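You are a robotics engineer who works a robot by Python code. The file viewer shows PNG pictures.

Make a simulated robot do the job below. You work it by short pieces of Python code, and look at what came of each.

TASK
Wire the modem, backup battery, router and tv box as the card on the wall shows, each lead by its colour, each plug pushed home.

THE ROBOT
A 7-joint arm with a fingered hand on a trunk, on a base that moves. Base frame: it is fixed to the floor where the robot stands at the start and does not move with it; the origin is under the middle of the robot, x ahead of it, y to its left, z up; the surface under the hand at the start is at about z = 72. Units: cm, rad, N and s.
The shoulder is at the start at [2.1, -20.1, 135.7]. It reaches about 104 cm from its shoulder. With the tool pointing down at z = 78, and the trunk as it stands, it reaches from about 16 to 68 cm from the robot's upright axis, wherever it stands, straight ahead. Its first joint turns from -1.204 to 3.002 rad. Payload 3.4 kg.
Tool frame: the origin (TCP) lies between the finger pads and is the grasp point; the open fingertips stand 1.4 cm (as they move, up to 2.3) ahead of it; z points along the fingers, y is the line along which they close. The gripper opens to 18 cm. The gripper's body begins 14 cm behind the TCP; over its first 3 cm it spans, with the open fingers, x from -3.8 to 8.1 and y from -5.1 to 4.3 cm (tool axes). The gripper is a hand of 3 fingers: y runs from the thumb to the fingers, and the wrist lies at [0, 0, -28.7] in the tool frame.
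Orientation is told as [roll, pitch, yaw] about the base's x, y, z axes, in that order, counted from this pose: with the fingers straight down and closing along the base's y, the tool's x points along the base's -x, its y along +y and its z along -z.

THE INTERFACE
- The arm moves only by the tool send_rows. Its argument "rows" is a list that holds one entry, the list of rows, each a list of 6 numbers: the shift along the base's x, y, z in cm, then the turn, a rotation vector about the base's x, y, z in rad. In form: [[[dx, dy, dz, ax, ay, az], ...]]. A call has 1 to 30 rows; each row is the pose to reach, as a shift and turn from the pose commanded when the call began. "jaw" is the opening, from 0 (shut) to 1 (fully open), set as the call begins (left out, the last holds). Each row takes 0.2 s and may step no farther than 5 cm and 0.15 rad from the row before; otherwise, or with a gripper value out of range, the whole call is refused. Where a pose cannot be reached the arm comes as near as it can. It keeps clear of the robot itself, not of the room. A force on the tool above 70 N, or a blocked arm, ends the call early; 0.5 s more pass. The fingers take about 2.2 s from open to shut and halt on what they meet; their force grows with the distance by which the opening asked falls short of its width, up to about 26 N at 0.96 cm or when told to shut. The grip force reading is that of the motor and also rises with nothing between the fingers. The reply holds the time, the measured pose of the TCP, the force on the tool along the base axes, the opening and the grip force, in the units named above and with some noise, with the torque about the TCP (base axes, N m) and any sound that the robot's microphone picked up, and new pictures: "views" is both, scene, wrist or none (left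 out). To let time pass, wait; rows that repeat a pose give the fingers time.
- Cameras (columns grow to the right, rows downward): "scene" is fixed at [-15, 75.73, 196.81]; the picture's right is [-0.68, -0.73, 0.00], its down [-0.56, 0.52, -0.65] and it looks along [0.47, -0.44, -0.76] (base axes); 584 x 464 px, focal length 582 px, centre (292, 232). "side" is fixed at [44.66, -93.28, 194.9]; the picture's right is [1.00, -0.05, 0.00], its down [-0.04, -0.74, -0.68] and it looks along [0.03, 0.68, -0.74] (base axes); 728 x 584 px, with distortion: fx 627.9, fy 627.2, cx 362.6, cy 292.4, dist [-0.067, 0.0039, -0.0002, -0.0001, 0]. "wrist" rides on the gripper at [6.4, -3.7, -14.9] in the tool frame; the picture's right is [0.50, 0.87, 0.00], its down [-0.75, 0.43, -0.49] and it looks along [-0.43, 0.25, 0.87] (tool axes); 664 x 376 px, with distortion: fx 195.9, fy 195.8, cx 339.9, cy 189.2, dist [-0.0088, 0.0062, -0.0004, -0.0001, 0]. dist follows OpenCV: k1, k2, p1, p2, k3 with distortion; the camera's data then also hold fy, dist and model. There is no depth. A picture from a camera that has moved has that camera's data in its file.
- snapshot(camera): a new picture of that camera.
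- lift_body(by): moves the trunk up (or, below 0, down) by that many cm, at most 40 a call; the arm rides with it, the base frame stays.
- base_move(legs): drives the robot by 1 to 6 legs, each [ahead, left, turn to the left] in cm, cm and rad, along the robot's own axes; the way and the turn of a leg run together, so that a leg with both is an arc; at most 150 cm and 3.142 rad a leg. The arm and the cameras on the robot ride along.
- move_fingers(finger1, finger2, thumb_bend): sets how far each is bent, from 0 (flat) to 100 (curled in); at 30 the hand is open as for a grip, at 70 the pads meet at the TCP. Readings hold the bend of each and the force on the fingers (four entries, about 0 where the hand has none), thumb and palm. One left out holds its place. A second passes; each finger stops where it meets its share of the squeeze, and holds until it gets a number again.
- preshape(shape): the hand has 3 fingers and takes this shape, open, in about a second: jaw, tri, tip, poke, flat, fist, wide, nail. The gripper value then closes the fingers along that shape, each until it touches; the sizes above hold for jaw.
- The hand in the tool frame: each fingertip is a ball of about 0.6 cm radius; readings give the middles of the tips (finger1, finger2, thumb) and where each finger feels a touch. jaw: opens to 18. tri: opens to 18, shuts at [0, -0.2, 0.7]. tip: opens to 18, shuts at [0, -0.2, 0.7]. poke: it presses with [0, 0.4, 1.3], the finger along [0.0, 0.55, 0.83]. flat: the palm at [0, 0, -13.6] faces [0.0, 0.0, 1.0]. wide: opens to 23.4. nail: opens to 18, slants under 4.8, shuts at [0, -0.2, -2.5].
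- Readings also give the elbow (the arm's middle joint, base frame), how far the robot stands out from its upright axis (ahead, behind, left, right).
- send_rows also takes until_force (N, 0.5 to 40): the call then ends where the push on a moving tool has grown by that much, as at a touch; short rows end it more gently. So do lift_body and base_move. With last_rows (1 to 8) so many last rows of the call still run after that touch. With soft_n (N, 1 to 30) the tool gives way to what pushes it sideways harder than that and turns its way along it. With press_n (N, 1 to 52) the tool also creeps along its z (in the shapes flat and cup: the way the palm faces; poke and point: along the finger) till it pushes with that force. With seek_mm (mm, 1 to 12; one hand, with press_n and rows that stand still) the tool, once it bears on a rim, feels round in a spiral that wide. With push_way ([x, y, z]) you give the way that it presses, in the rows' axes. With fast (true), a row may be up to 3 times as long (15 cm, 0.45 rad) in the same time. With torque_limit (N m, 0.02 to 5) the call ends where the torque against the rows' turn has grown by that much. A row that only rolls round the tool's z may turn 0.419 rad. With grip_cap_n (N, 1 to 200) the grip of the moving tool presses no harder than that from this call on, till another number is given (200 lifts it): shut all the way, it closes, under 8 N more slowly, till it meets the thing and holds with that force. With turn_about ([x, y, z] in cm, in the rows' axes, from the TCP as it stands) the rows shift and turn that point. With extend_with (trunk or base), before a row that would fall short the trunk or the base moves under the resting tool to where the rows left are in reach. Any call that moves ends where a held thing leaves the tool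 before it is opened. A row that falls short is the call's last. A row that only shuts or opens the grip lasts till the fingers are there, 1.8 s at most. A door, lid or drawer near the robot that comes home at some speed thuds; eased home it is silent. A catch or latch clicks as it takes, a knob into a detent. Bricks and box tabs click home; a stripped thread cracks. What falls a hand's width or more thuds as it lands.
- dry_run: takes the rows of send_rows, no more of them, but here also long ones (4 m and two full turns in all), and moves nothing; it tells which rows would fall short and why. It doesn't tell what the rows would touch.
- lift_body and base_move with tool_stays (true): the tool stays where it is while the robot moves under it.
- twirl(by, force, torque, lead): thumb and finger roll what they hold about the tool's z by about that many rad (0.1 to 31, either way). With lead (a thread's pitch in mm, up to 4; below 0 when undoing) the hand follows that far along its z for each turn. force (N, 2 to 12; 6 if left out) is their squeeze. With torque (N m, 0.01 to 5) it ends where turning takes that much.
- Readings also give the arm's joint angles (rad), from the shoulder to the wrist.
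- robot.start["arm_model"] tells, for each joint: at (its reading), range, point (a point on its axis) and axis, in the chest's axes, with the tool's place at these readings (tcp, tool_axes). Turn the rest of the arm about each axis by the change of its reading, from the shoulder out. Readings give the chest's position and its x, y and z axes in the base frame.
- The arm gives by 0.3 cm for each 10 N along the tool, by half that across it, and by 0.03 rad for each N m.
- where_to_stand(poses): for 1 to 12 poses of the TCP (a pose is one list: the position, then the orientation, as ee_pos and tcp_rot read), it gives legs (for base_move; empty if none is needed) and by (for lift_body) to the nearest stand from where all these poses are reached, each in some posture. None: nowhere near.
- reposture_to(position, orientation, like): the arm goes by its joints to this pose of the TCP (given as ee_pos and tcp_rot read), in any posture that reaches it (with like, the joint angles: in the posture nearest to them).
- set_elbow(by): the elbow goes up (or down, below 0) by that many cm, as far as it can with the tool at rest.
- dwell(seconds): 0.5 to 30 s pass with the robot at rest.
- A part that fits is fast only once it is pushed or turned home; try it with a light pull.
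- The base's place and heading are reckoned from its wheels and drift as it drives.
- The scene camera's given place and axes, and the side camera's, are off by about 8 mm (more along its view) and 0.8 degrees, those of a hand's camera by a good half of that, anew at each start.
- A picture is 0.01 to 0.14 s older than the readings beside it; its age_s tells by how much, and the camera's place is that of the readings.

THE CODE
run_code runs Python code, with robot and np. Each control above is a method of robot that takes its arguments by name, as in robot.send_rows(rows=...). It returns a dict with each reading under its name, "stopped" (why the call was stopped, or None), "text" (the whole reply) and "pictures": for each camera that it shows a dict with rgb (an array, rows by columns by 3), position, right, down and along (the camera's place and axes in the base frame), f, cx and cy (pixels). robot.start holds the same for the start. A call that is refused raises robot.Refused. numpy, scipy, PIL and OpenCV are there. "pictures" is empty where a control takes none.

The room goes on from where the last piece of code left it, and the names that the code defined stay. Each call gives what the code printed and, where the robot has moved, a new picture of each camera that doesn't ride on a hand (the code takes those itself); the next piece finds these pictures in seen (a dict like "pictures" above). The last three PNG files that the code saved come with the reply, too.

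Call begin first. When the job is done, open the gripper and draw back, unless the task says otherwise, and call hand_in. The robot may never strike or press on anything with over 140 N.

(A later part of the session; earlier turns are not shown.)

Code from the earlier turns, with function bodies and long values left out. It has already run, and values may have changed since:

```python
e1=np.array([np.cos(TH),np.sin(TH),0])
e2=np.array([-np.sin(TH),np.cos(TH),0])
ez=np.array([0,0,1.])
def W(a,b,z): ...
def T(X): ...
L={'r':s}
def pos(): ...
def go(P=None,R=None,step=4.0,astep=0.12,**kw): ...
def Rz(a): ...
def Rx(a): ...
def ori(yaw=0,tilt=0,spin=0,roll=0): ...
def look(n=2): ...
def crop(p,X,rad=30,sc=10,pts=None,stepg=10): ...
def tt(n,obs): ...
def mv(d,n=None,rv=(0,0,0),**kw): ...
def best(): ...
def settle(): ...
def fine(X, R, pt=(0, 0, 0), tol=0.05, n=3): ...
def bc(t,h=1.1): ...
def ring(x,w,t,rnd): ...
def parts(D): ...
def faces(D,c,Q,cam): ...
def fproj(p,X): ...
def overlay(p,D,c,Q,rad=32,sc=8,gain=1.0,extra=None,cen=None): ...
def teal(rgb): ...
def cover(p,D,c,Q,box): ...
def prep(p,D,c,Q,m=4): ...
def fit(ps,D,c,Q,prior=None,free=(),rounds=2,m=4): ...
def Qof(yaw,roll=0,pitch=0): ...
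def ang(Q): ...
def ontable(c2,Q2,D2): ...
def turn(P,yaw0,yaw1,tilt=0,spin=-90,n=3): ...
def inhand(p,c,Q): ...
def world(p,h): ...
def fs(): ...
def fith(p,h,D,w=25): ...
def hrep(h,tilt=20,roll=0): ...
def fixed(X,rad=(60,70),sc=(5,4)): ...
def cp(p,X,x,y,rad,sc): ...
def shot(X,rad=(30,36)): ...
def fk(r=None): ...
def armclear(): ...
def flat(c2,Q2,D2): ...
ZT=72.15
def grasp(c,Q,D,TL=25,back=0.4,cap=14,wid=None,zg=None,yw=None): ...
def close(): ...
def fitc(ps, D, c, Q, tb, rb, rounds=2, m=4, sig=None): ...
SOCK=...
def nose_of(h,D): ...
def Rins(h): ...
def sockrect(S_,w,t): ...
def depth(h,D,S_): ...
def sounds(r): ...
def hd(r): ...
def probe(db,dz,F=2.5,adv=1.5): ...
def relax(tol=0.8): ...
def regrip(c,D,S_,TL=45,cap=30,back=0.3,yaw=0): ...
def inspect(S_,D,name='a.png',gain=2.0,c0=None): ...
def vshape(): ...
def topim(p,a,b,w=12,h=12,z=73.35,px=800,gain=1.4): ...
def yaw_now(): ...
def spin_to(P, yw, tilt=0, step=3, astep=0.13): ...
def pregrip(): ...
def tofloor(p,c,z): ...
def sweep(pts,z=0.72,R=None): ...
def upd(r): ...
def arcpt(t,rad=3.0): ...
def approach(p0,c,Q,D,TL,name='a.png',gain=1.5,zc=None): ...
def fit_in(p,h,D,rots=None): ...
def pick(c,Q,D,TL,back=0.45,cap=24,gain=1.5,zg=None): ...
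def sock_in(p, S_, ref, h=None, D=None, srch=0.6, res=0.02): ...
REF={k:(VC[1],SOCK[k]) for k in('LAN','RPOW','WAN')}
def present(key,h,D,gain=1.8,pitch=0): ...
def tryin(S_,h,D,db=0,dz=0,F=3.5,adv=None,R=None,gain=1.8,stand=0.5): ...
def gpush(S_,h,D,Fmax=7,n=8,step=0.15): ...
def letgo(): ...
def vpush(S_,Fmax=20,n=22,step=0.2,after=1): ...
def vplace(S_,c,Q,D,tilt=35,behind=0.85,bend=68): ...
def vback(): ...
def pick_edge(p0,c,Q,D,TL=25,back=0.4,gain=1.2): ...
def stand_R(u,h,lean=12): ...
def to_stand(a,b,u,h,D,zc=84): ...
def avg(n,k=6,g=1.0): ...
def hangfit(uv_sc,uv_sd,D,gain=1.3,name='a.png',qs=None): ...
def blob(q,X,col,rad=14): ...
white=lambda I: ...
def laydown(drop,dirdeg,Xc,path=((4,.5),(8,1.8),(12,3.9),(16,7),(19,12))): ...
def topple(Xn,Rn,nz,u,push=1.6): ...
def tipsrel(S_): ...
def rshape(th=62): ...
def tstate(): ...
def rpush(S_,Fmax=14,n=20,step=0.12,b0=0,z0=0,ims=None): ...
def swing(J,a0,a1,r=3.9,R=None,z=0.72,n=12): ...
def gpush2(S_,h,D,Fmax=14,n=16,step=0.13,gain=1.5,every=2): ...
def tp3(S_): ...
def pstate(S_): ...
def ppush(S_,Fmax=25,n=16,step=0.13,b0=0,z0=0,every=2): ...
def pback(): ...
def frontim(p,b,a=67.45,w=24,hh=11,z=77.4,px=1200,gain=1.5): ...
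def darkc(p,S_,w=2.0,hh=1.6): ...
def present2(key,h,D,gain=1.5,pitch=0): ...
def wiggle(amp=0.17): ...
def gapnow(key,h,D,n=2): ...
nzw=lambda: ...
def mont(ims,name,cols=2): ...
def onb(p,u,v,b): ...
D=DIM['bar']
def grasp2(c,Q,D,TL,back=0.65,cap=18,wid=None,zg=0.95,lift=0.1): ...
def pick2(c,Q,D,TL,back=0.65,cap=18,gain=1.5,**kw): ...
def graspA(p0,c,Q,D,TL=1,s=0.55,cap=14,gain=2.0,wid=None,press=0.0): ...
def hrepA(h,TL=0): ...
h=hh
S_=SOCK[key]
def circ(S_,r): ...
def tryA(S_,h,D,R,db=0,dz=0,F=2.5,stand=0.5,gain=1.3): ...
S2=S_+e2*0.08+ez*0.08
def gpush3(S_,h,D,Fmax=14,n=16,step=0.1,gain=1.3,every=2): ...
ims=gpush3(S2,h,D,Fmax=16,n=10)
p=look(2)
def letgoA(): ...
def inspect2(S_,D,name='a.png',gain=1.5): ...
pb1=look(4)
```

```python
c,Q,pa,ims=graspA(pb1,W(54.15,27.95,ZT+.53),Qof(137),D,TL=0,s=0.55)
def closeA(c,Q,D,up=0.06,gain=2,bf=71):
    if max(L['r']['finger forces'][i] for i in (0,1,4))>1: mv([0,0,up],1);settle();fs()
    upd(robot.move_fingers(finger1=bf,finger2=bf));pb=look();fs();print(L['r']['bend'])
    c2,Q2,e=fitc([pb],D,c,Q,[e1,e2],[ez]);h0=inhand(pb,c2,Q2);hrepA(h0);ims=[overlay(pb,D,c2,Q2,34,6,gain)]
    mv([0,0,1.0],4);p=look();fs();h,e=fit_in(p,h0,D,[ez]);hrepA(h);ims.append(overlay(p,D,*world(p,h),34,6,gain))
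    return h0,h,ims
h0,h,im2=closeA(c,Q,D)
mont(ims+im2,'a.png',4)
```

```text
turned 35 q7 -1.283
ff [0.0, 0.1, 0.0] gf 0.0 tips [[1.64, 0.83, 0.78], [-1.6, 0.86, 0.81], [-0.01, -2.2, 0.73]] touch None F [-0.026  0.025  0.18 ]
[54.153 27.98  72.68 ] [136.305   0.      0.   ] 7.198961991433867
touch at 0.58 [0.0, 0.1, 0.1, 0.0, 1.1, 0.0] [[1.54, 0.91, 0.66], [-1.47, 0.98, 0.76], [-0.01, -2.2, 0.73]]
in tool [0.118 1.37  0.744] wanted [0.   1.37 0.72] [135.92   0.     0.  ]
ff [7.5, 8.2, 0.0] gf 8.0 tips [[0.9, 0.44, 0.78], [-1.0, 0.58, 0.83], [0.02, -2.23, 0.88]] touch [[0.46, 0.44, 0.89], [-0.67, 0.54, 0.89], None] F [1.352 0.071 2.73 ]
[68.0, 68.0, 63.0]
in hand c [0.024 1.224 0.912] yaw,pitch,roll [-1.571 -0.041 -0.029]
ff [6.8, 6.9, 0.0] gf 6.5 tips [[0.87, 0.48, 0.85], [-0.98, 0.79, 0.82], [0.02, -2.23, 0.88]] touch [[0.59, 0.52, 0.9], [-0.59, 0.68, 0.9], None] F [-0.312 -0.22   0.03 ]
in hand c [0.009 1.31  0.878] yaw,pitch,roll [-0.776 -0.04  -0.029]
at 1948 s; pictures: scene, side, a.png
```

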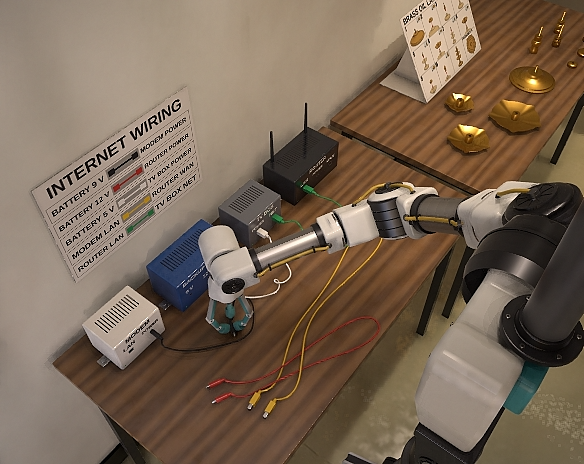

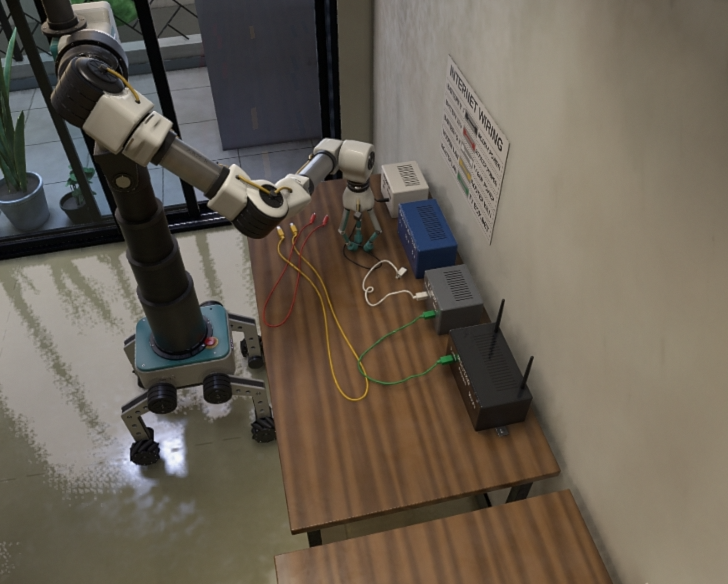

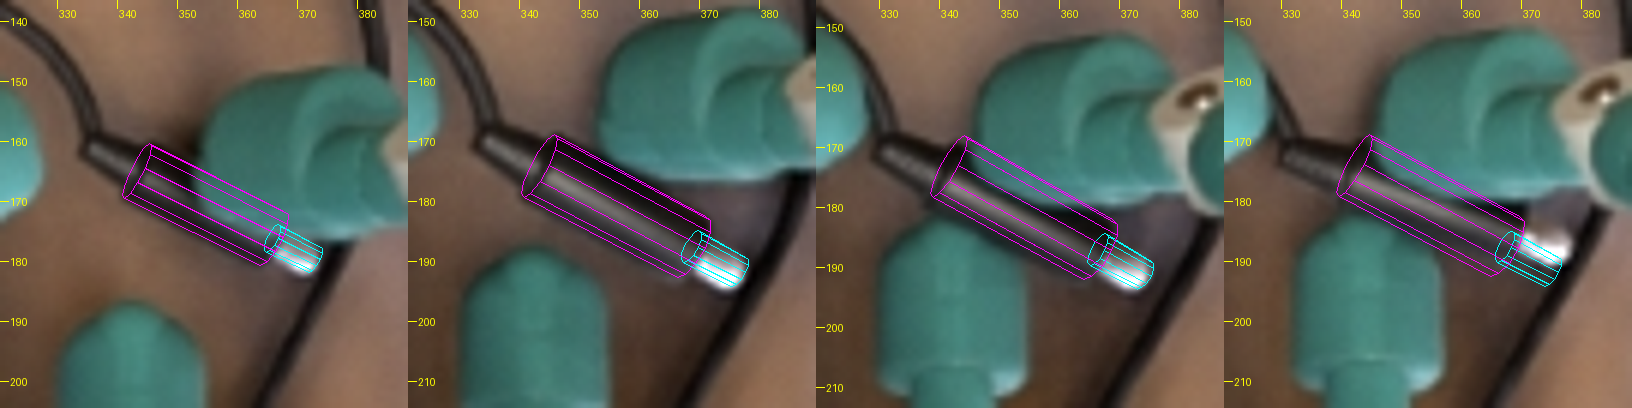

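```python
def fitA(p,h,D,yws=(-12,-6,0,6,12),pitch=0,gain=2,show=True):
    res=[];Df=D
    for yw in yws:
        Q0=ori(0,0,-90).T@Qof(yw,0,pitch);piv=np.array([0,0.55,h[0][2]]);c0=piv+Q0[:,0]*(h[0][1]-0.55)
        c,Q=world(p,(c0,Q0));c,Q,e=fitc([p],Df,c,Q,[p['Rt'][:,0],p['Rt'][:,1]],[p['Rt'][:,2]]);res.append((e,inhand(p,c,Q)))
    for e,hh in res: print(round(e,2),np.round(hh[0],2),np.round(ang(ori(0,0,-90)@hh[1])[0],1),end=' | ')
    e,hh=min(res,key=lambda k:k[0]);print();hrepA(hh)
    return hh,[overlay(p,D,*world(p,hh),30,7,gain),crop(dict(p,rgb=p['rgb']*gain),world(p,hh)[0],30,7)]
upd(robot.move_fingers(thumb_bend=60))
mv([0,0,6],6);p=look(2);ims=[crop(dict(p,rgb=p['rgb']*2),pos(),70,3)]
go(W(55,28,80),ori(70,0,-90),step=1.5,astep=.08);p=look(2);ims+=[crop(dict(p,rgb=p['rgb']*2),pos(),70,3)];fs()
go(W(57,28,79),ori(0,0,-90),step=1.5,astep=.08);go(W(59.5,28,77.3),ori(-5,2,-90),step=1.5,astep=.08);p=look(4);ims+=[crop(dict(p,rgb=p['rgb']*2),pos(),70,3)];fs()
h,im2=fitA(p,h,D)
mont(ims+im2+fixed(pos(),(30,30),(7,7))[:1],'a.png',3)
```

```text
ff [6.9, 6.9, 0.0] gf 6.8 tips [[0.91, 0.33, 0.76], [-0.98, 0.79, 0.82], [0.03, -2.91, 0.82]] touch [[0.4, 0.46, 1.04], [-0.6, 0.7, 0.9], None] F [ 0.178  0.091 -0.08 ]
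ff [6.9, 7.0, 0.1] gf 6.3 tips [[0.91, 0.33, 0.76], [-0.98, 0.91, 0.77], [0.03, -2.91, 0.82]] touch [[0.49, 0.53, 0.86], [-0.64, 0.76, 0.84], None] F [ 0.076  0.088 -0.78 ]
9.85 [-0.2   1.13  0.88] -2.2 | 8.49 [0.22 1.19 0.88] 10.2 | 8.42 [0.22 1.2  0.88] 10.2 | 8.43 [0.23 1.19 0.88] 10.3 | 8.05 [0.15 1.22 0.88] 14.2 | 
in hand c [0.151 1.219 0.878] yaw,pitch,roll [14.179  0.     0.   ]
at 1962 s; pictures: scene, side, a.png
```

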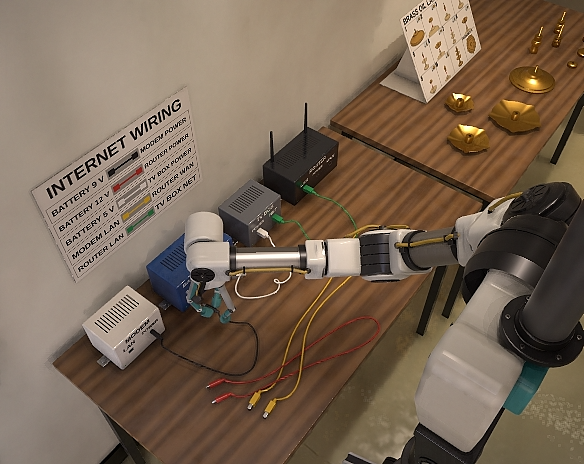

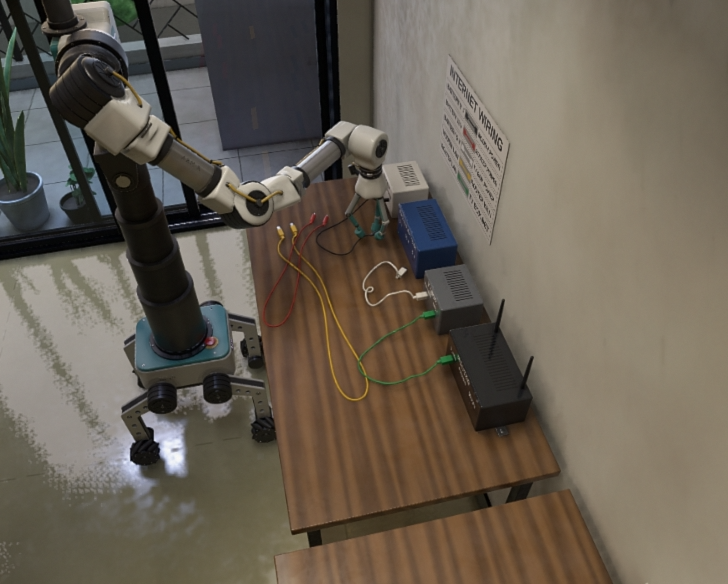

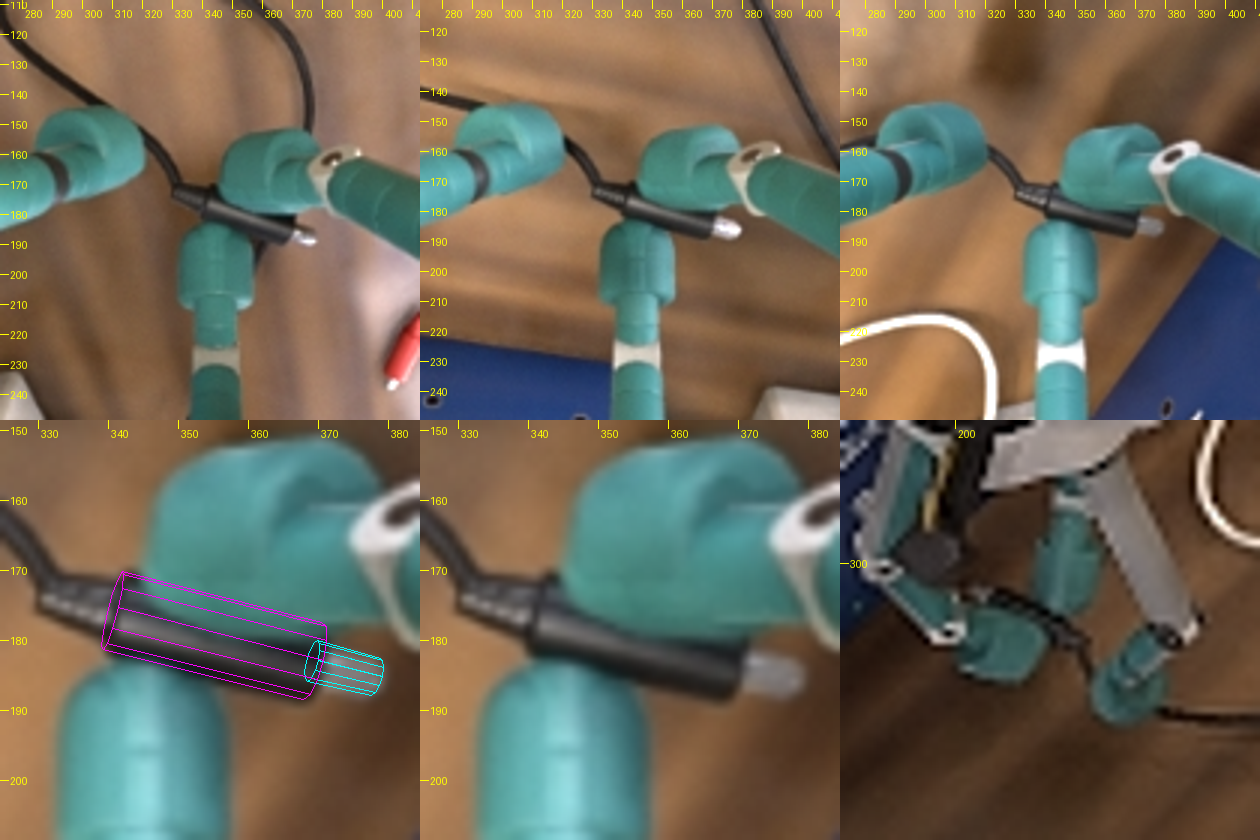

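```python
def setdownA():
    for k in range(3):
        r=mv([0,0,-2.0],10,until_force=1.5)
        if r['stopped']: break
    b=L['r']['bend'];upd(robot.move_fingers(finger1=b[0]-3.5,finger2=b[1]-3.5));settle();fs();mv(ez*3,4)
go(W(57.5,28,74.8),ori(-14,0,-90),step=1);setdownA();go(pos(),ori(0,0,-90));p=look(3)
c,Q,e=fitc([p],D,W(58.8,28,ZT+.53),Qof(0),[e1,e2],[ez]);print(T(c),ang(Q),e)
mont([overlay(p,D,c,Q,50,6,2),topim(p,58,28,12,12,ZT+.5,600,2)],'a.png')
```

```text
ff [0.0, 0.0, 0.0] gf 0.0 tips [[1.92, 0.91, 0.71], [-1.85, 1.09, 0.73], [-0.03, -2.88, 0.75]] touch None F [0.648 0.284 1.01 ]
[58.878 28.132 72.68 ] [4.394 0.    0.   ] 6.386055923931396
at 1970 s; pictures: scene, side, a.png
```

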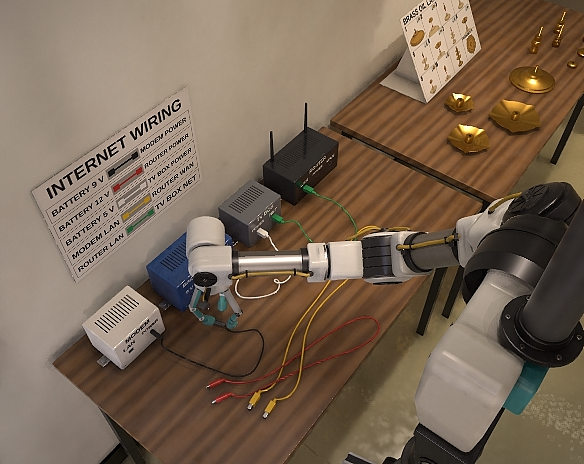

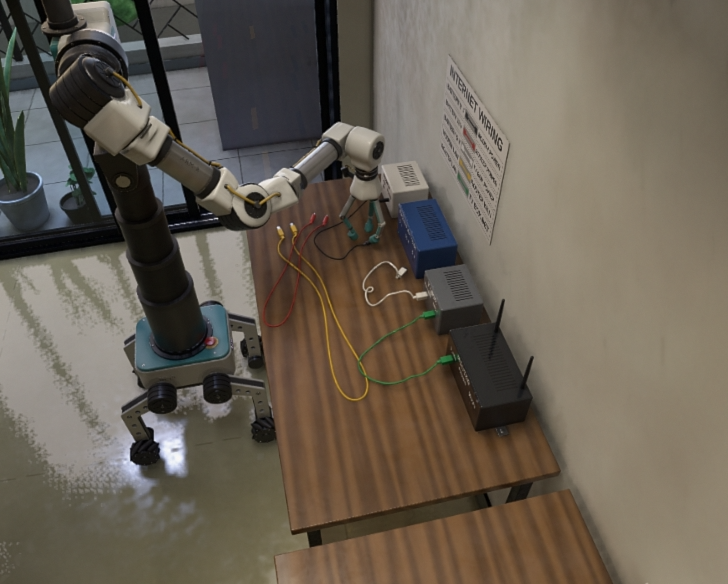

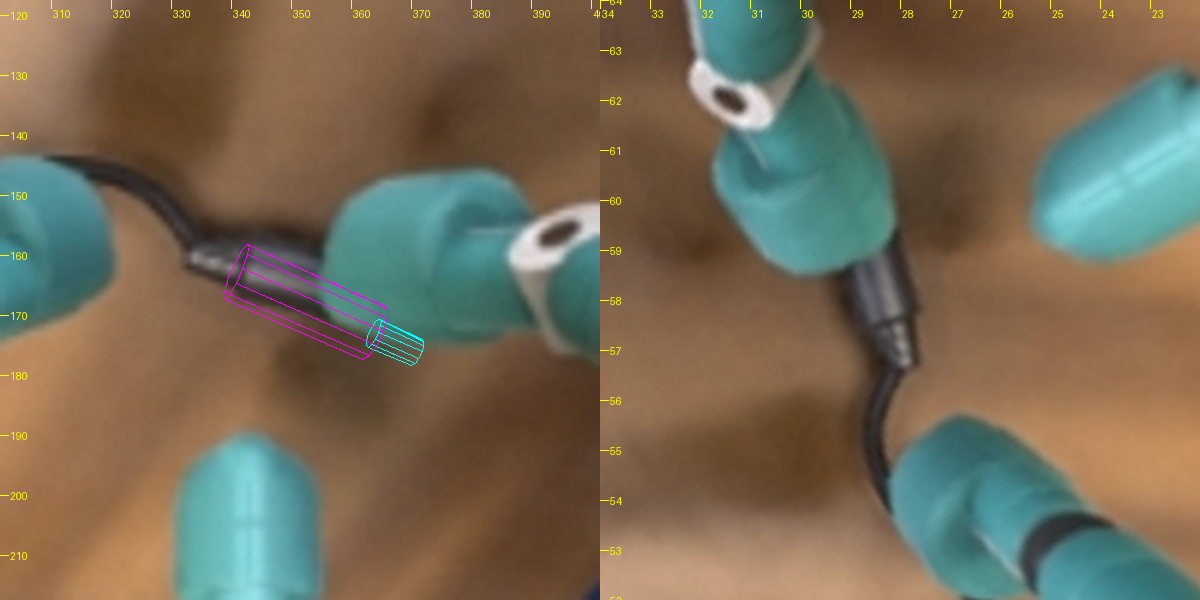

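```python
def fitT(p,D,c,Q,dy=(-8,0,8),dx=(0,)):
    res=[]
    for yw in dy:
        for x in dx:
            Q0=Rz(np.radians(yw))@Q;c1,Q1,e=fitc([p],D,c+np.cross(ez,Q[:,0])*x,Q0,[e1,e2],[ez]);res.append((e,c1,Q1))
    e,c,Q=min(res,key=lambda k:k[0]);return c,Q,e
def graspA(p0,c,Q,D,TL=0,s=0.55,cap=11,gain=2.0,wid=None,tback=0.0):
    wid=wid or D['w'];c=c.copy();c,Q,e=fitT(p0,D,c,Q);yw=ang(Q)[0];ims=[overlay(p0,D,c,Q,34,6,gain)]
    spin_to(c+ez*6,yw-90,0);xs=wid/2+0.42;ys=xs*0.577
    PA=np.array([0,ys-s+D['L']/2,0.72])
    bf=72.9-(xs/0.866+0.65)/0.222; yt=ys-s-D['rl']-0.45; bt=72.9-(-yt+0.85+tback)/0.222
    upd(robot.move_fingers(finger1=bf,finger2=bf,thumb_bend=bt));settle();fs()
    R=ori(yw,TL,-90);go(c+ez*2.0-R@PA,R,step=1.5);X=c.copy();X[2]=ZT+D['t']/2+0.5
    fine(X+ez*1.0,R,PA,n=2);r=mv([0,0,-1.0],6,until_force=1.5,grip_cap_n=cap)
    for it in range(2):
        p=look();c,Q,e=fitT(p,D,c,Q,(-4,0,4),(-.15,.15));ct=inhand(p,c,Q)[0];dyw=ang(Q)[0]-(yaw_now()+90);dyw=(dyw+180)%360-180
        d=p['Rt']@np.r_[(ct-PA)[:2],0];d[2]=0;print('in tool',np.round(ct,2),'dyaw %.1f'%dyw,round(e,1))
        if np.linalg.norm(d)<0.07 and abs(dyw)<2: break
        mv(d,2,rv=ez*np.radians(dyw),turn_about=list(map(float,p['Rt']@PA)))
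    for k in range(14):
        r=upd(robot.dwell(seconds=0.5));ff=r['finger forces'];P,Rt=best();z=(P+Rt@PA)[2]-ZT
        if max(ff[0],ff[1],ff[4])>0.25 or z<0.3: break
        mv([0,0,-0.07],1)
    print('touch at',round(z,2),ff,r['fingertips'])
    pa=look();c1,Q1,e=fitT(pa,D,c,Q,(0,),(-.1,.1));print('in tool',inhand(pa,c1,Q1)[0],'wanted',PA,ang(Q1));ims.append(overlay(pa,D,c1,Q1,34,6,gain))
    return c1,Q1,pa,ims
upd(robot.move_fingers(finger1=52,finger2=52,thumb_bend=52));p0=look(3)
c,Q,pa,ims=graspA(p0,W(58.9,28.5,ZT+.53),Qof(14),D,cap=11);mont(ims,'a.png')
```

```text
turned 17 q7 0.463
ff [0.0, 0.0, 0.0] gf 0.0 tips [[1.54, 0.97, 0.84], [-1.5, 0.94, 0.81], [-0.05, -2.22, 0.88]] touch None F [ 0.572 -0.099  0.08 ]
in tool [-0.04  1.4   1.23] dyaw -4.8 6.8
in tool [-0.03  1.3   1.25] dyaw -1.1 7.6
touch at 0.54 [0.0, 1.7, 0.1, 0.1, 0.0, 0.0] [[1.59, 0.9, 0.68], [-1.47, 0.8, 0.73], [0.01, -2.14, 0.69]]
in tool [0.275 1.515 0.72 ] wanted [0.   1.37 0.72] [13.087  0.     0.   ]
at 1992 s; pictures: scene, side, a.png
```

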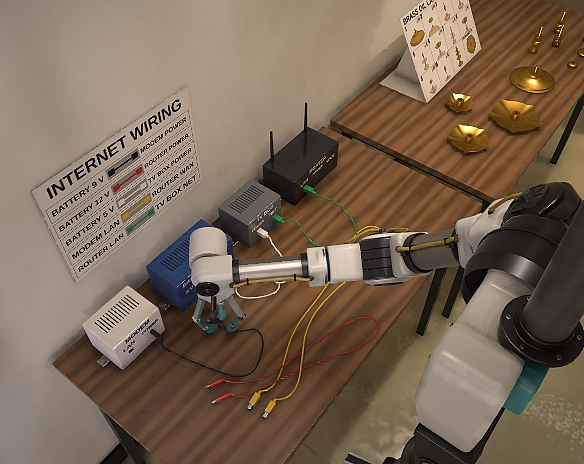

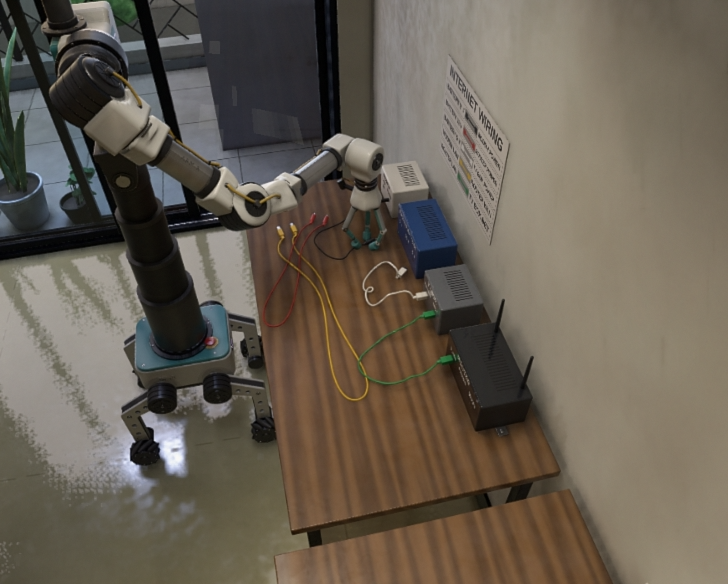

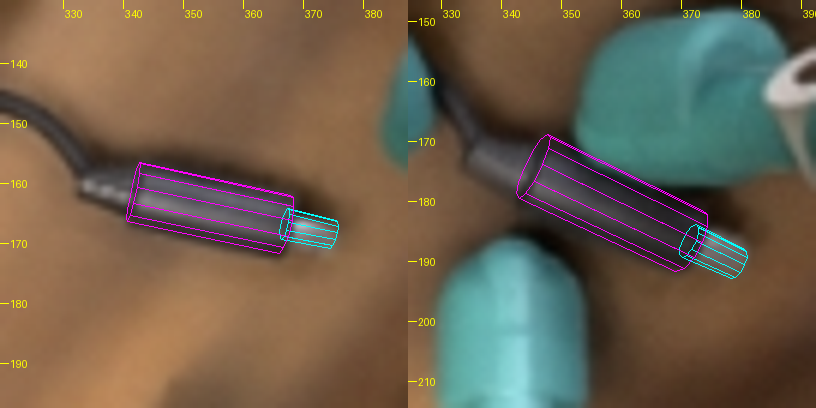

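```python
def centreA(c,Q,D,PA,n=3,tol=0.08):
    for it in range(n+1):
        p=look();c,Q,e=fitT(p,D,c,Q,(0,),(-.1,.1));ct=inhand(p,c,Q)[0];ff=L['r']['finger forces'];f=max(ff[0],ff[1],ff[4]);print('in tool',np.round(ct,2),round(e,1),'table f',f)
        d=p['Rt']@np.r_[(ct-PA)[:2],0];d[2]=0.07 if f>0.8 else 0
        if (abs(ct[0]-PA[0])<tol and abs(ct[1]-PA[1])<0.13) or it==n: break
        mv(d,1)
    return c,Q,p
PA=np.array([0,1.37,0.72]);c,Q,pa=centreA(c,Q,D,PA)
upd(robot.move_fingers(finger1=71,finger2=71));fs();upd(robot.move_fingers(thumb_bend=67.5));pb=look();fs();print(L['r']['bend'])
h0,ims=fitA(pb,inhand(pb,c,Q),D,(-5,0,5))
mv([0,0,1.0],4);p=look();fs();h,im2=fitA(p,h0,D,(-6,0,6))
mont(ims+im2,'a.png',4)
```

```text
in tool [0.38 1.43 0.71] 7.6 table f 0.5
in tool [-0.02  1.55  0.84] 8.1 table f 0.1
in tool [-0.41  1.12  0.83] 7.3 table f 0.1
in tool [0.13 1.6  0.79] 7.0 table f 0.1
ff [6.3, 6.0, 0.0] gf 6.0 tips [[0.9, 0.39, 0.69], [-0.98, 0.5, 0.66], [0.02, -2.16, 0.7]] touch [[0.6, 0.44, 0.91], [-0.64, 0.44, 0.9], None] F [ 0.204  0.3   -0.06 ]
ff [5.3, 6.3, 0.1] gf 5.8 tips [[0.83, 0.6, 0.68], [-1.05, 0.61, 0.8], [0.02, -1.65, 0.79]] touch [[0.48, 0.58, 0.84], [-0.62, 0.57, 0.85], None] F [-0.583 -0.671  1.98 ]
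[68.0, 68.0, 67.0]
5.97 [0.12 1.38 0.78] -0.1 | 5.94 [0.08 1.37 0.78] 5.0 | 5.96 [0.09 1.36 0.78] 5.1 | 
in hand c [0.082 1.372 0.781] yaw,pitch,roll [4.977 0.    0.   ]
ff [5.1, 5.4, 0.0] gf 5.4 tips [[0.83, 0.6, 0.68], [-1.05, 0.61, 0.8], [0.02, -1.65, 0.79]] touch [[0.41, 0.6, 0.86], [-0.66, 0.54, 0.91], None] F [-0.338 -0.134  0.14 ]
5.69 [0.12 1.41 0.78] -1.9 | 5.61 [0.06 1.41 0.78] 2.6 | 5.56 [0.07 1.41 0.78] 2.7 | 
in hand c [0.07  1.406 0.781] yaw,pitch,roll [2.74 0.   0.  ]
at 2005 s; pictures: scene, side, a.png
```

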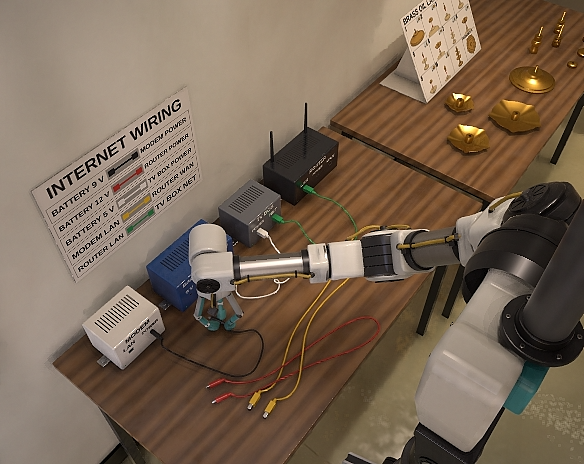

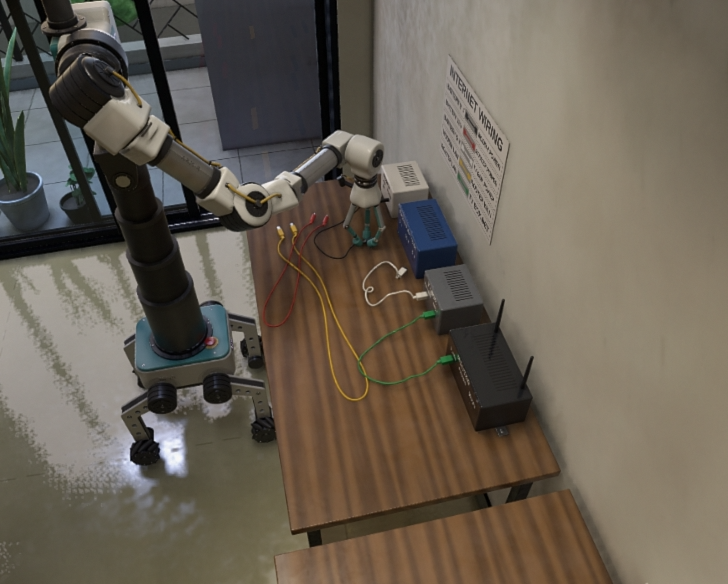

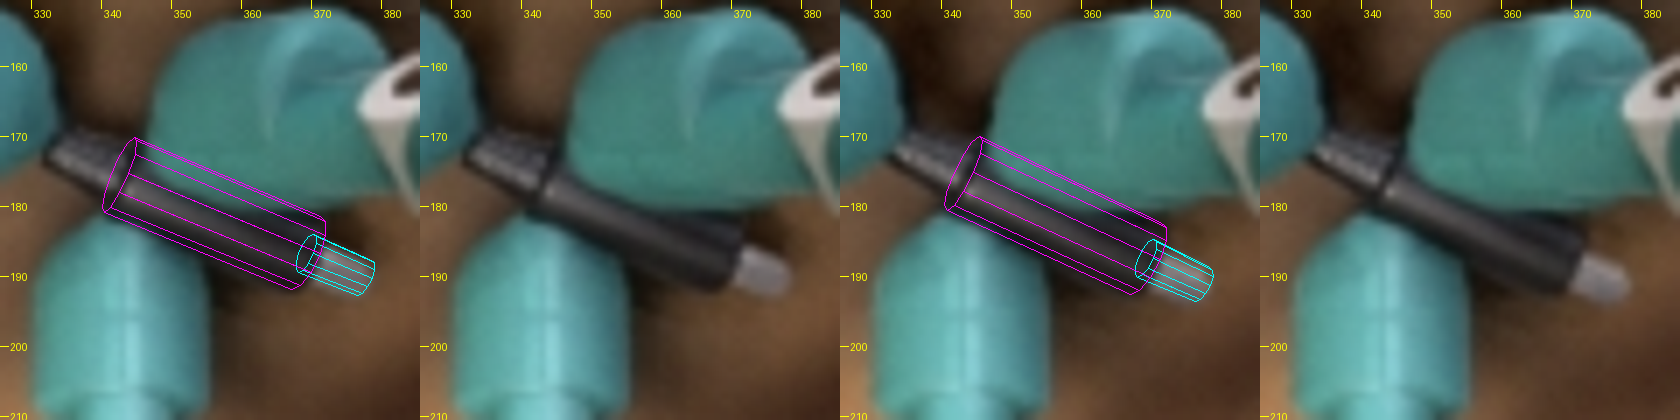

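```python
def presentA(key,h,D,pitch=-3,gain=1.6,refit=True):
    S_=SOCK[key];R=Qof(0,0,pitch)@h[1].T;nz=nose_of(h,D)
    go(S_-e1*3.5-R@nz,R,step=1.5,astep=.1);p=look(3);ims=[]
    if refit:
        y0=ang(ori(0,0,-90)@h[1])[0];h,ims=fitA(p,h,D,(y0-5,y0,y0+5),gain=gain);R=Qof(0,0,pitch)@h[1].T;nz=nose_of(h,D)
    fine(S_-e1*1.0,R,nz,n=2);armclear();p=look(4);fs()
    S2,sc_=sock_in(p,S_,REF[key],h,D);S3=darkc(p,S2,D['nw']+1.0,D['nt']+1.0);print('socket seen off',T(S2-S_),round(sc_,2),T(S3-S_),'tilt',np.degrees(np.arcsin(T(R[:,2])[0])))
    return h,R,S2,ims[:1]+[overlay(p,D,*world(p,h),30,7,gain,[circ(S2,.3) if D['round'] else sockrect(S2,D['nw']+.1,D['nt']+.1)],S_-e1*2)]
key='9V';S_=SOCK[key];mv([0,0,3],3)
h,R,S2,ims=presentA(key,h,D,pitch=-4.5,gain=2)
S2=S_+(S2-S_)*0.7
ims+=tryA(S2,h,D,R,0,0.1,gain=2.2);mont(ims,'a.png',3)
```

```text
5.88 [0.04 1.41 0.78] 2.2 | 5.89 [0.04 1.41 0.78] 2.3 | 5.91 [0.05 1.41 0.78] 2.5 | 
in hand c [0.044 1.412 0.781] yaw,pitch,roll [2.246 0.    0.   ]
arm clear: table 27.2 wall 17.5 elbow [ 27.422  12.695 108.182]
ff [5.1, 5.2, 0.0] gf 6.1 tips [[0.83, 0.6, 0.68], [-1.05, 0.61, 0.8], [0.01, -1.47, 0.71]] touch [[0.51, 0.6, 0.9], [-0.62, 0.66, 0.94], None] F [ 0.135  0.017 -0.01 ]
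socket seen off [-0.    0.02  0.04] 0.96 [ 0.    -0.055 -0.011] tilt 4.499999999999999
(0, 0.1) stopped nose [0.177 0.035 0.052] F [-1.   -0.03 -0.36] [5.2, 5.1]
ff [5.2, 5.0, 0.1] gf 5.2 tips [[1.0, 0.66, 0.68], [-1.05, 0.61, 0.8], [-0.05, -1.59, 0.78]] touch [[0.6, 0.54, 0.95], [-0.61, 0.57, 0.88], [0.05, -1.0, 0.83]] F [-1.221  0.333 -0.13 ]
at 2020 s; pictures: scene, side, a.png
```

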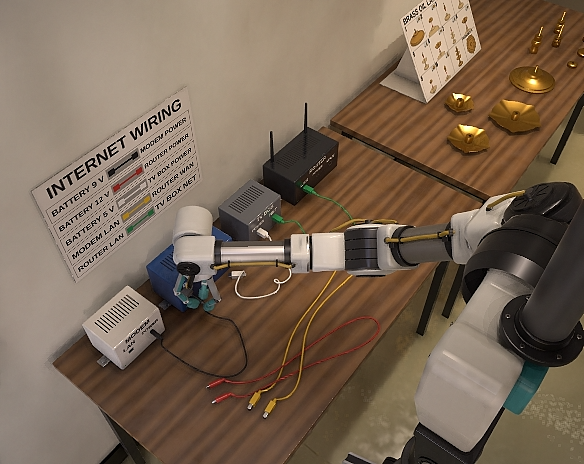

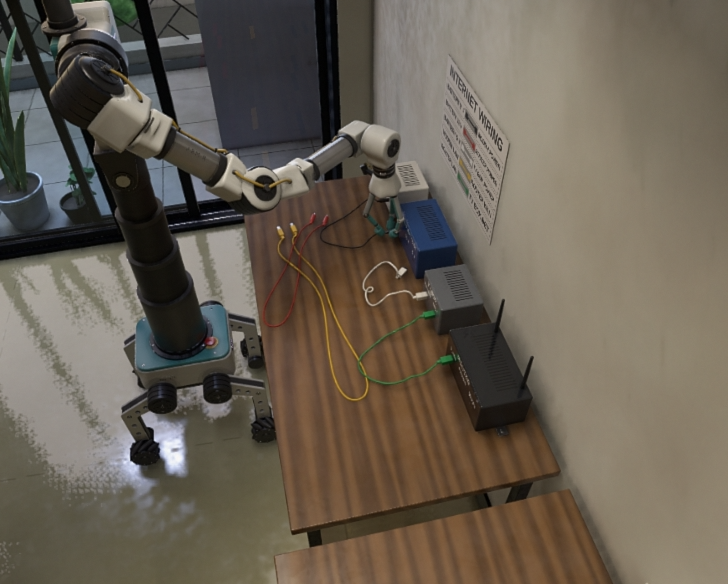

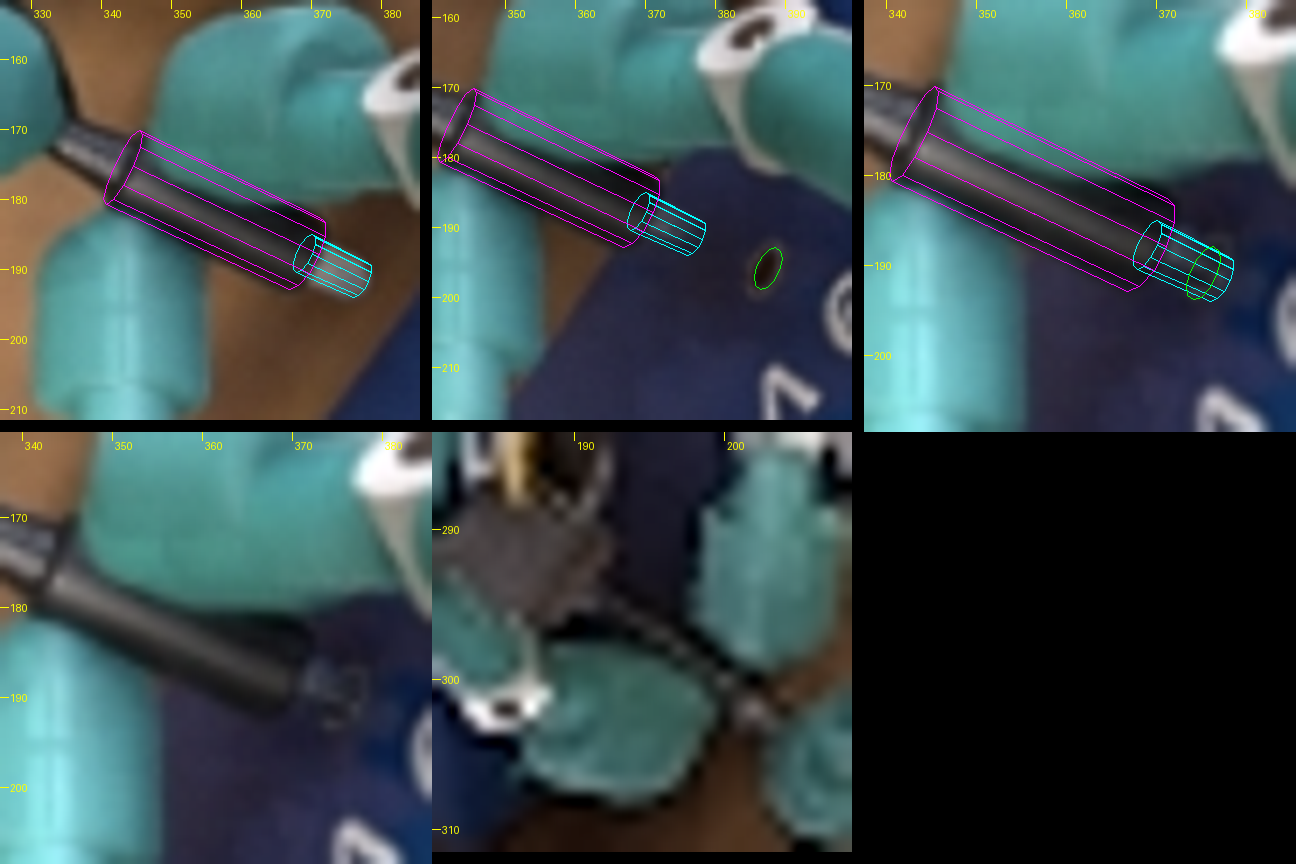

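```python
ims=gpush3(S2,h,D,Fmax=7.5,n=9,gain=2.4);p=look(3);mont(ims+[crop(dict(p,rgb=p['rgb']*2.6),S_-e1*2,30,6)],'a.png',5)
```

```text
nose [ 0.2  -0.15  0.11] F [-1.9  0.2 -0.7] ff [5.2, 4.6] 0.7 [68.0, 68.0, 67.0] None
nose [ 0.14 -0.06  0.08] F [-3.5 -0.1 -0.4] ff [4.8, 4.7] 0.9 [68.0, 68.0, 67.0] None
nose [ 0.34 -0.09  0.09] F [-3.9  0.3 -0.4] ff [5.1, 4.7] 1.0 [68.0, 68.0, 67.0] None
nose [ 0.39 -0.1   0.09] F [-6.7 -0.  -0.2] ff [5.3, 5.5] 3.3 [68.0, 68.0, 67.0] None
nose [0.43 0.01 0.04] F [-7.8  0.  -0.3] ff [5.5, 5.5] 3.8 [68.0, 68.0, 67.0] None
at 2030 s; pictures: scene, side, a.png
```

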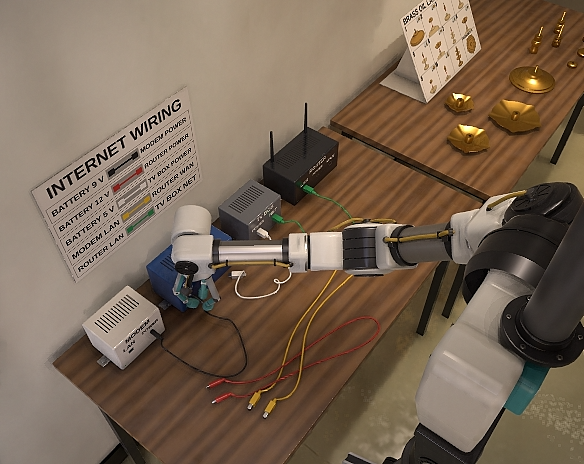

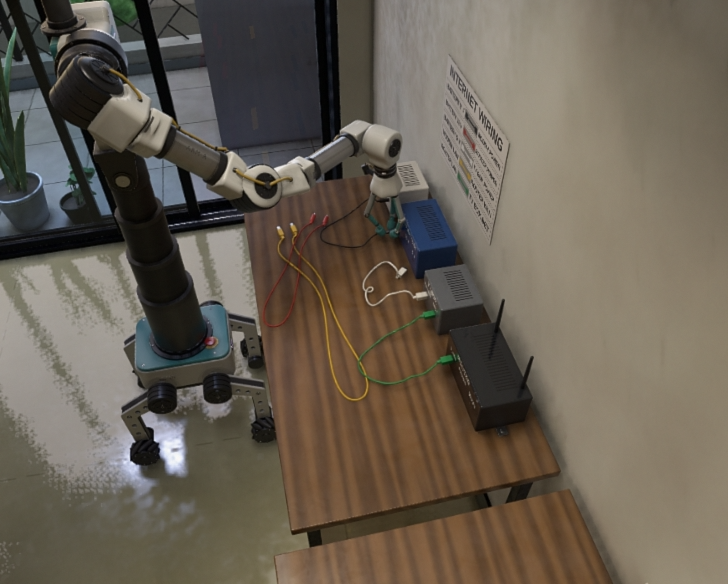

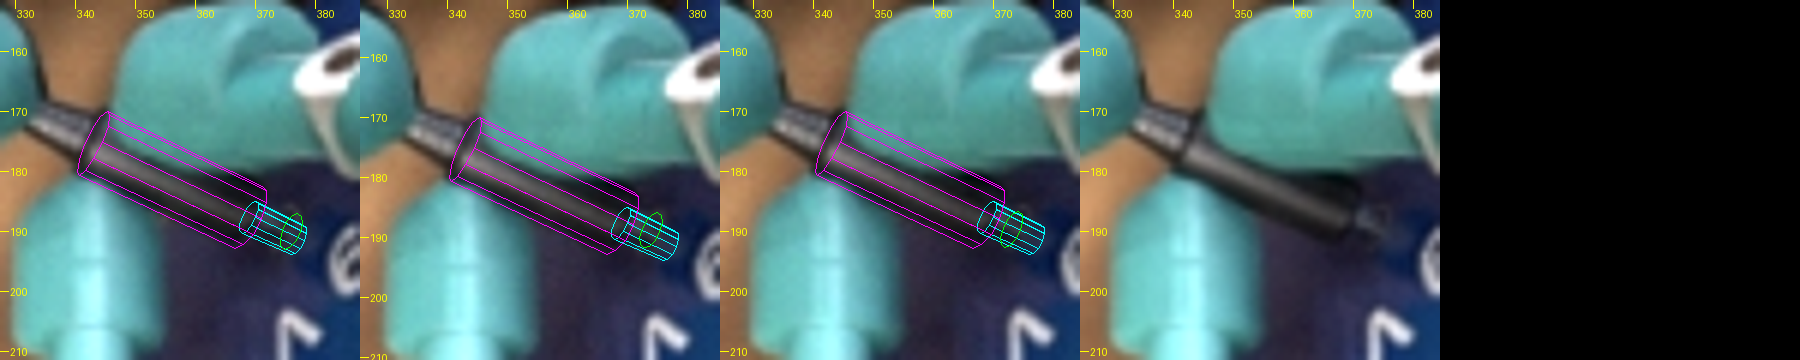

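```python
ims=gpush3(S2,h,D,Fmax=16,n=12,gain=2.4);fs();p=look(3);mont(ims+[crop(dict(p,rgb=p['rgb']*2.6),S_-e1*2,30,6)],'a.png',5)
```

```text
nose [ 0.48 -0.01 -0.02] F [-9.4  0.   0. ] ff [5.4, 5.5] 4.4 [68.0, 68.0, 67.0] None
nose [ 0.55 -0.07 -0.06] F [-10.   -0.2  -0.4] ff [5.4, 5.6] 4.7 [68.0, 68.0, 67.0] None
nose [ 0.56 -0.02 -0.01] F [-10.7   0.2  -0.4] ff [5.2, 5.1] 5.0 [68.0, 68.0, 67.0] None
nose [ 0.54 -0.03 -0.01] F [-10.5  -0.7  -0.7] ff [5.3, 5.6] 4.4 [69.0, 68.0, 66.0] None
nose [ 0.61 -0.08 -0.07] F [-12.2  -0.6   0.4] ff [5.7, 6.0] 5.1 [69.0, 68.0, 66.0] None
nose [ 0.69 -0.17 -0.07] F [-12.5   0.2   0.3] ff [6.2, 5.6] 5.4 [69.0, 68.0, 66.0] None
nose [ 0.82  0.03 -0.01] F [-14.3   0.    0. ] ff [5.8, 5.4] 6.2 [69.0, 68.0, 66.0] None
nose [ 0.84  0.   -0.15] F [-15.4  -0.2  -0.3] ff [5.8, 5.5] 6.5 [69.0, 68.0, 66.0] None
nose [ 0.88  0.01 -0.18] F [-16.    0.    0.3] ff [6.0, 5.6] 6.6 [69.0, 68.0, 66.0] None
nose [ 1.02 -0.07 -0.15] F [-15.7   0.4  -0.1] ff [6.2, 5.7] 6.1 [69.0, 69.0, 65.0] None
nose [ 1.13 -0.1  -0.12] F [-16.5   0.3   0.5] ff [6.3, 5.6] 6.5 [69.0, 69.0, 65.0] None
ff [6.4, 5.8, 0.1] gf 9.5 tips [[0.85, 0.09, 0.61], [-0.91, 0.31, 0.7], [0.02, -2.1, 1.03]] touch [[0.53, 0.11, 0.79], [-0.45, 0.27, 0.75], [0.01, -1.72, 0.89]] F [-16.639   0.378   0.31 ]
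at 2049 s; pictures: scene, side, a.png
```

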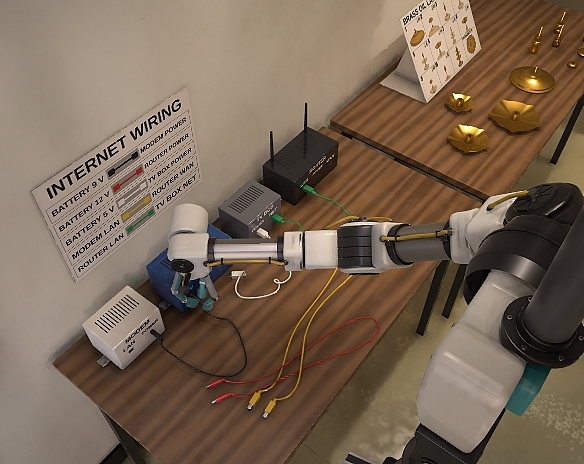

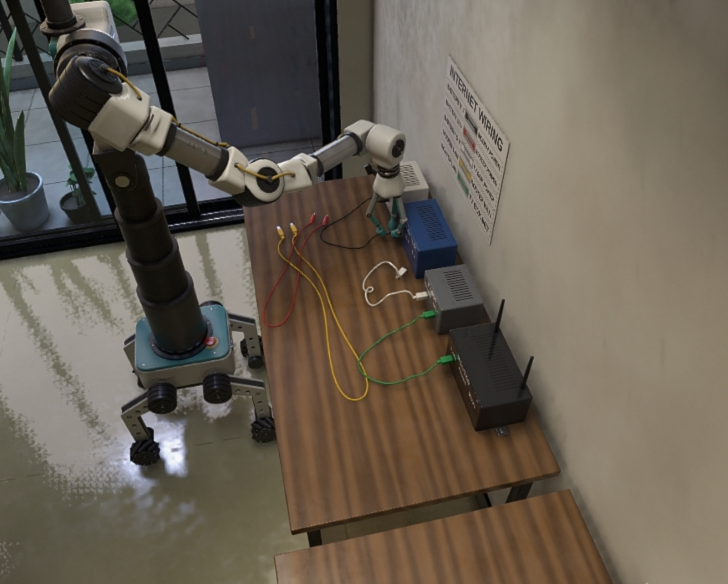

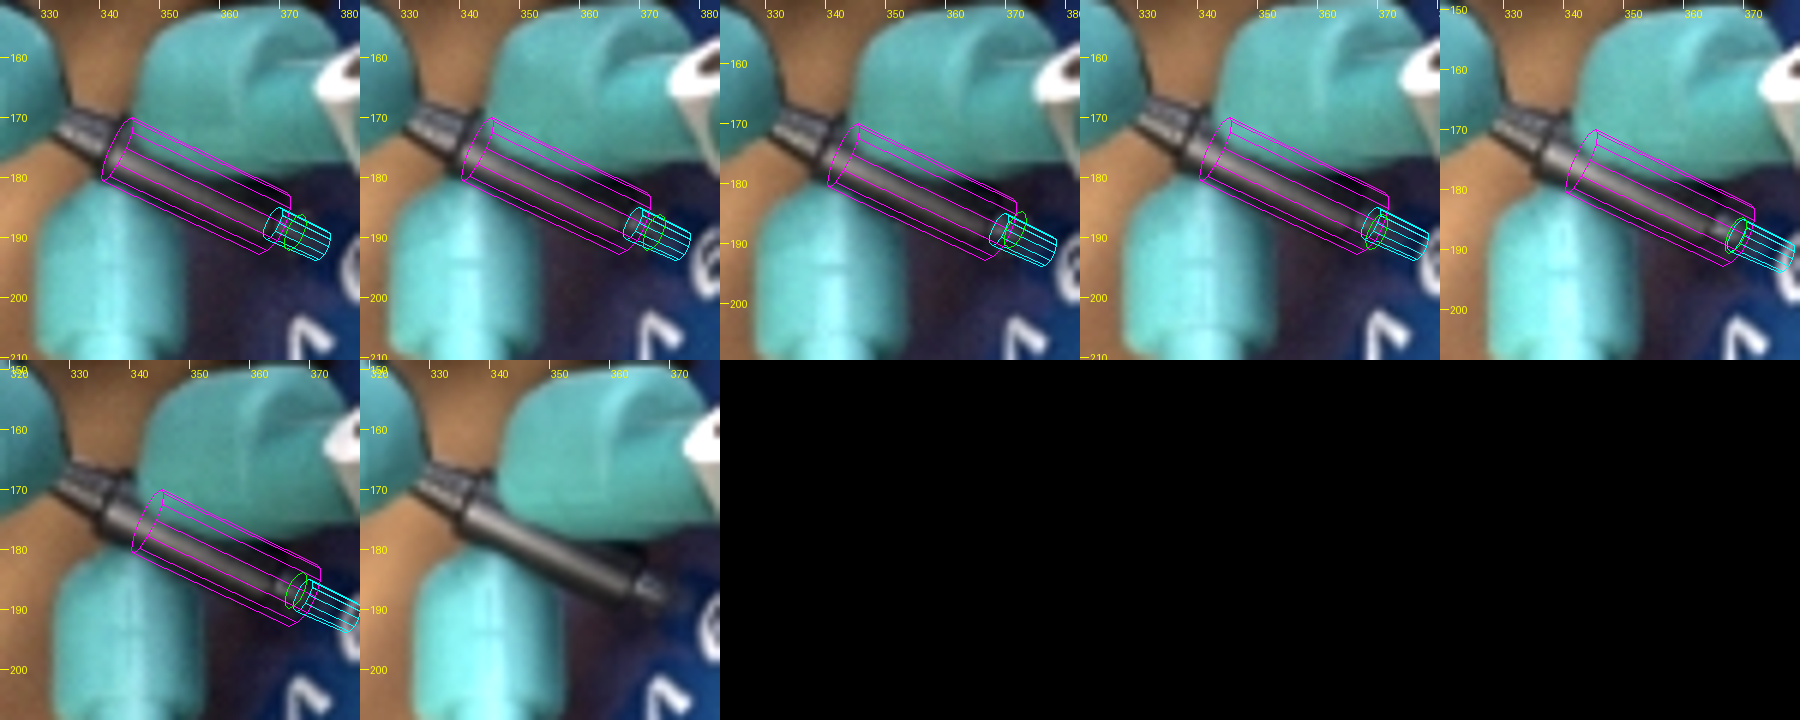

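```python
L['heard']=None;ims=[]
for k in range(5):
    r=mv(ez*0.1,1);r=upd(robot.dwell(seconds=0.5));F=T(r['mean force']);print('nose',np.round(depth(h,D,S2),2),'F',np.round(F,1),r['finger forces'][:2],r['finger forces'][4],r['bend'],L['heard'],r['touch'])
    p=look(1);ims.append(crop(dict(p,rgb=p['rgb']*2.6),S_-e1*2,30,6))
    if L['heard'] or any(t is not None and t[2]<-0.8 for t in r['touch']): break
mont(ims,'a.png',5)
```

```text
nose [ 1.16 -0.1  -0.08] F [-16.2   0.3  -1. ] [6.2, 5.3] 6.5 [69.0, 69.0, 65.0] None [[0.61, 0.14, 0.85], [-0.46, 0.35, 0.76], [0.0, -1.66, 1.01]]
nose [ 1.2  -0.06  0.06] F [-16.3   0.6  -1.3] [5.6, 5.0] 6.5 [69.0, 69.0, 65.0] None [[0.5, 0.13, 0.79], [-0.52, 0.34, 0.79], [-0.04, -1.78, 0.99]]
nose [ 1.2  -0.09  0.08] F [-16.   -0.2  -1. ] [5.4, 5.0] 6.1 [69.0, 69.0, 65.0] None [[0.53, 0.08, 0.87], [-0.51, 0.31, 0.83], [-0.02, -1.81, 1.02]]
nose [1.21 0.04 0.28] F [-14.4   0.5  -0. ] [5.3, 5.2] 5.9 [69.0, 69.0, 65.0] None [[0.48, 0.31, 1.0], [-0.51, 0.47, 1.07], [0.02, -1.77, 0.99]]
nose [1.22 0.05 0.29] F [-13.8   0.7  -0.3] [5.5, 5.4] 5.7 [69.0, 69.0, 65.0] None [[0.49, 0.26, 0.98], [-0.51, 0.37, 1.01], [0.05, -1.8, 0.93]]
at 2058 s; pictures: scene, side, a.png
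```

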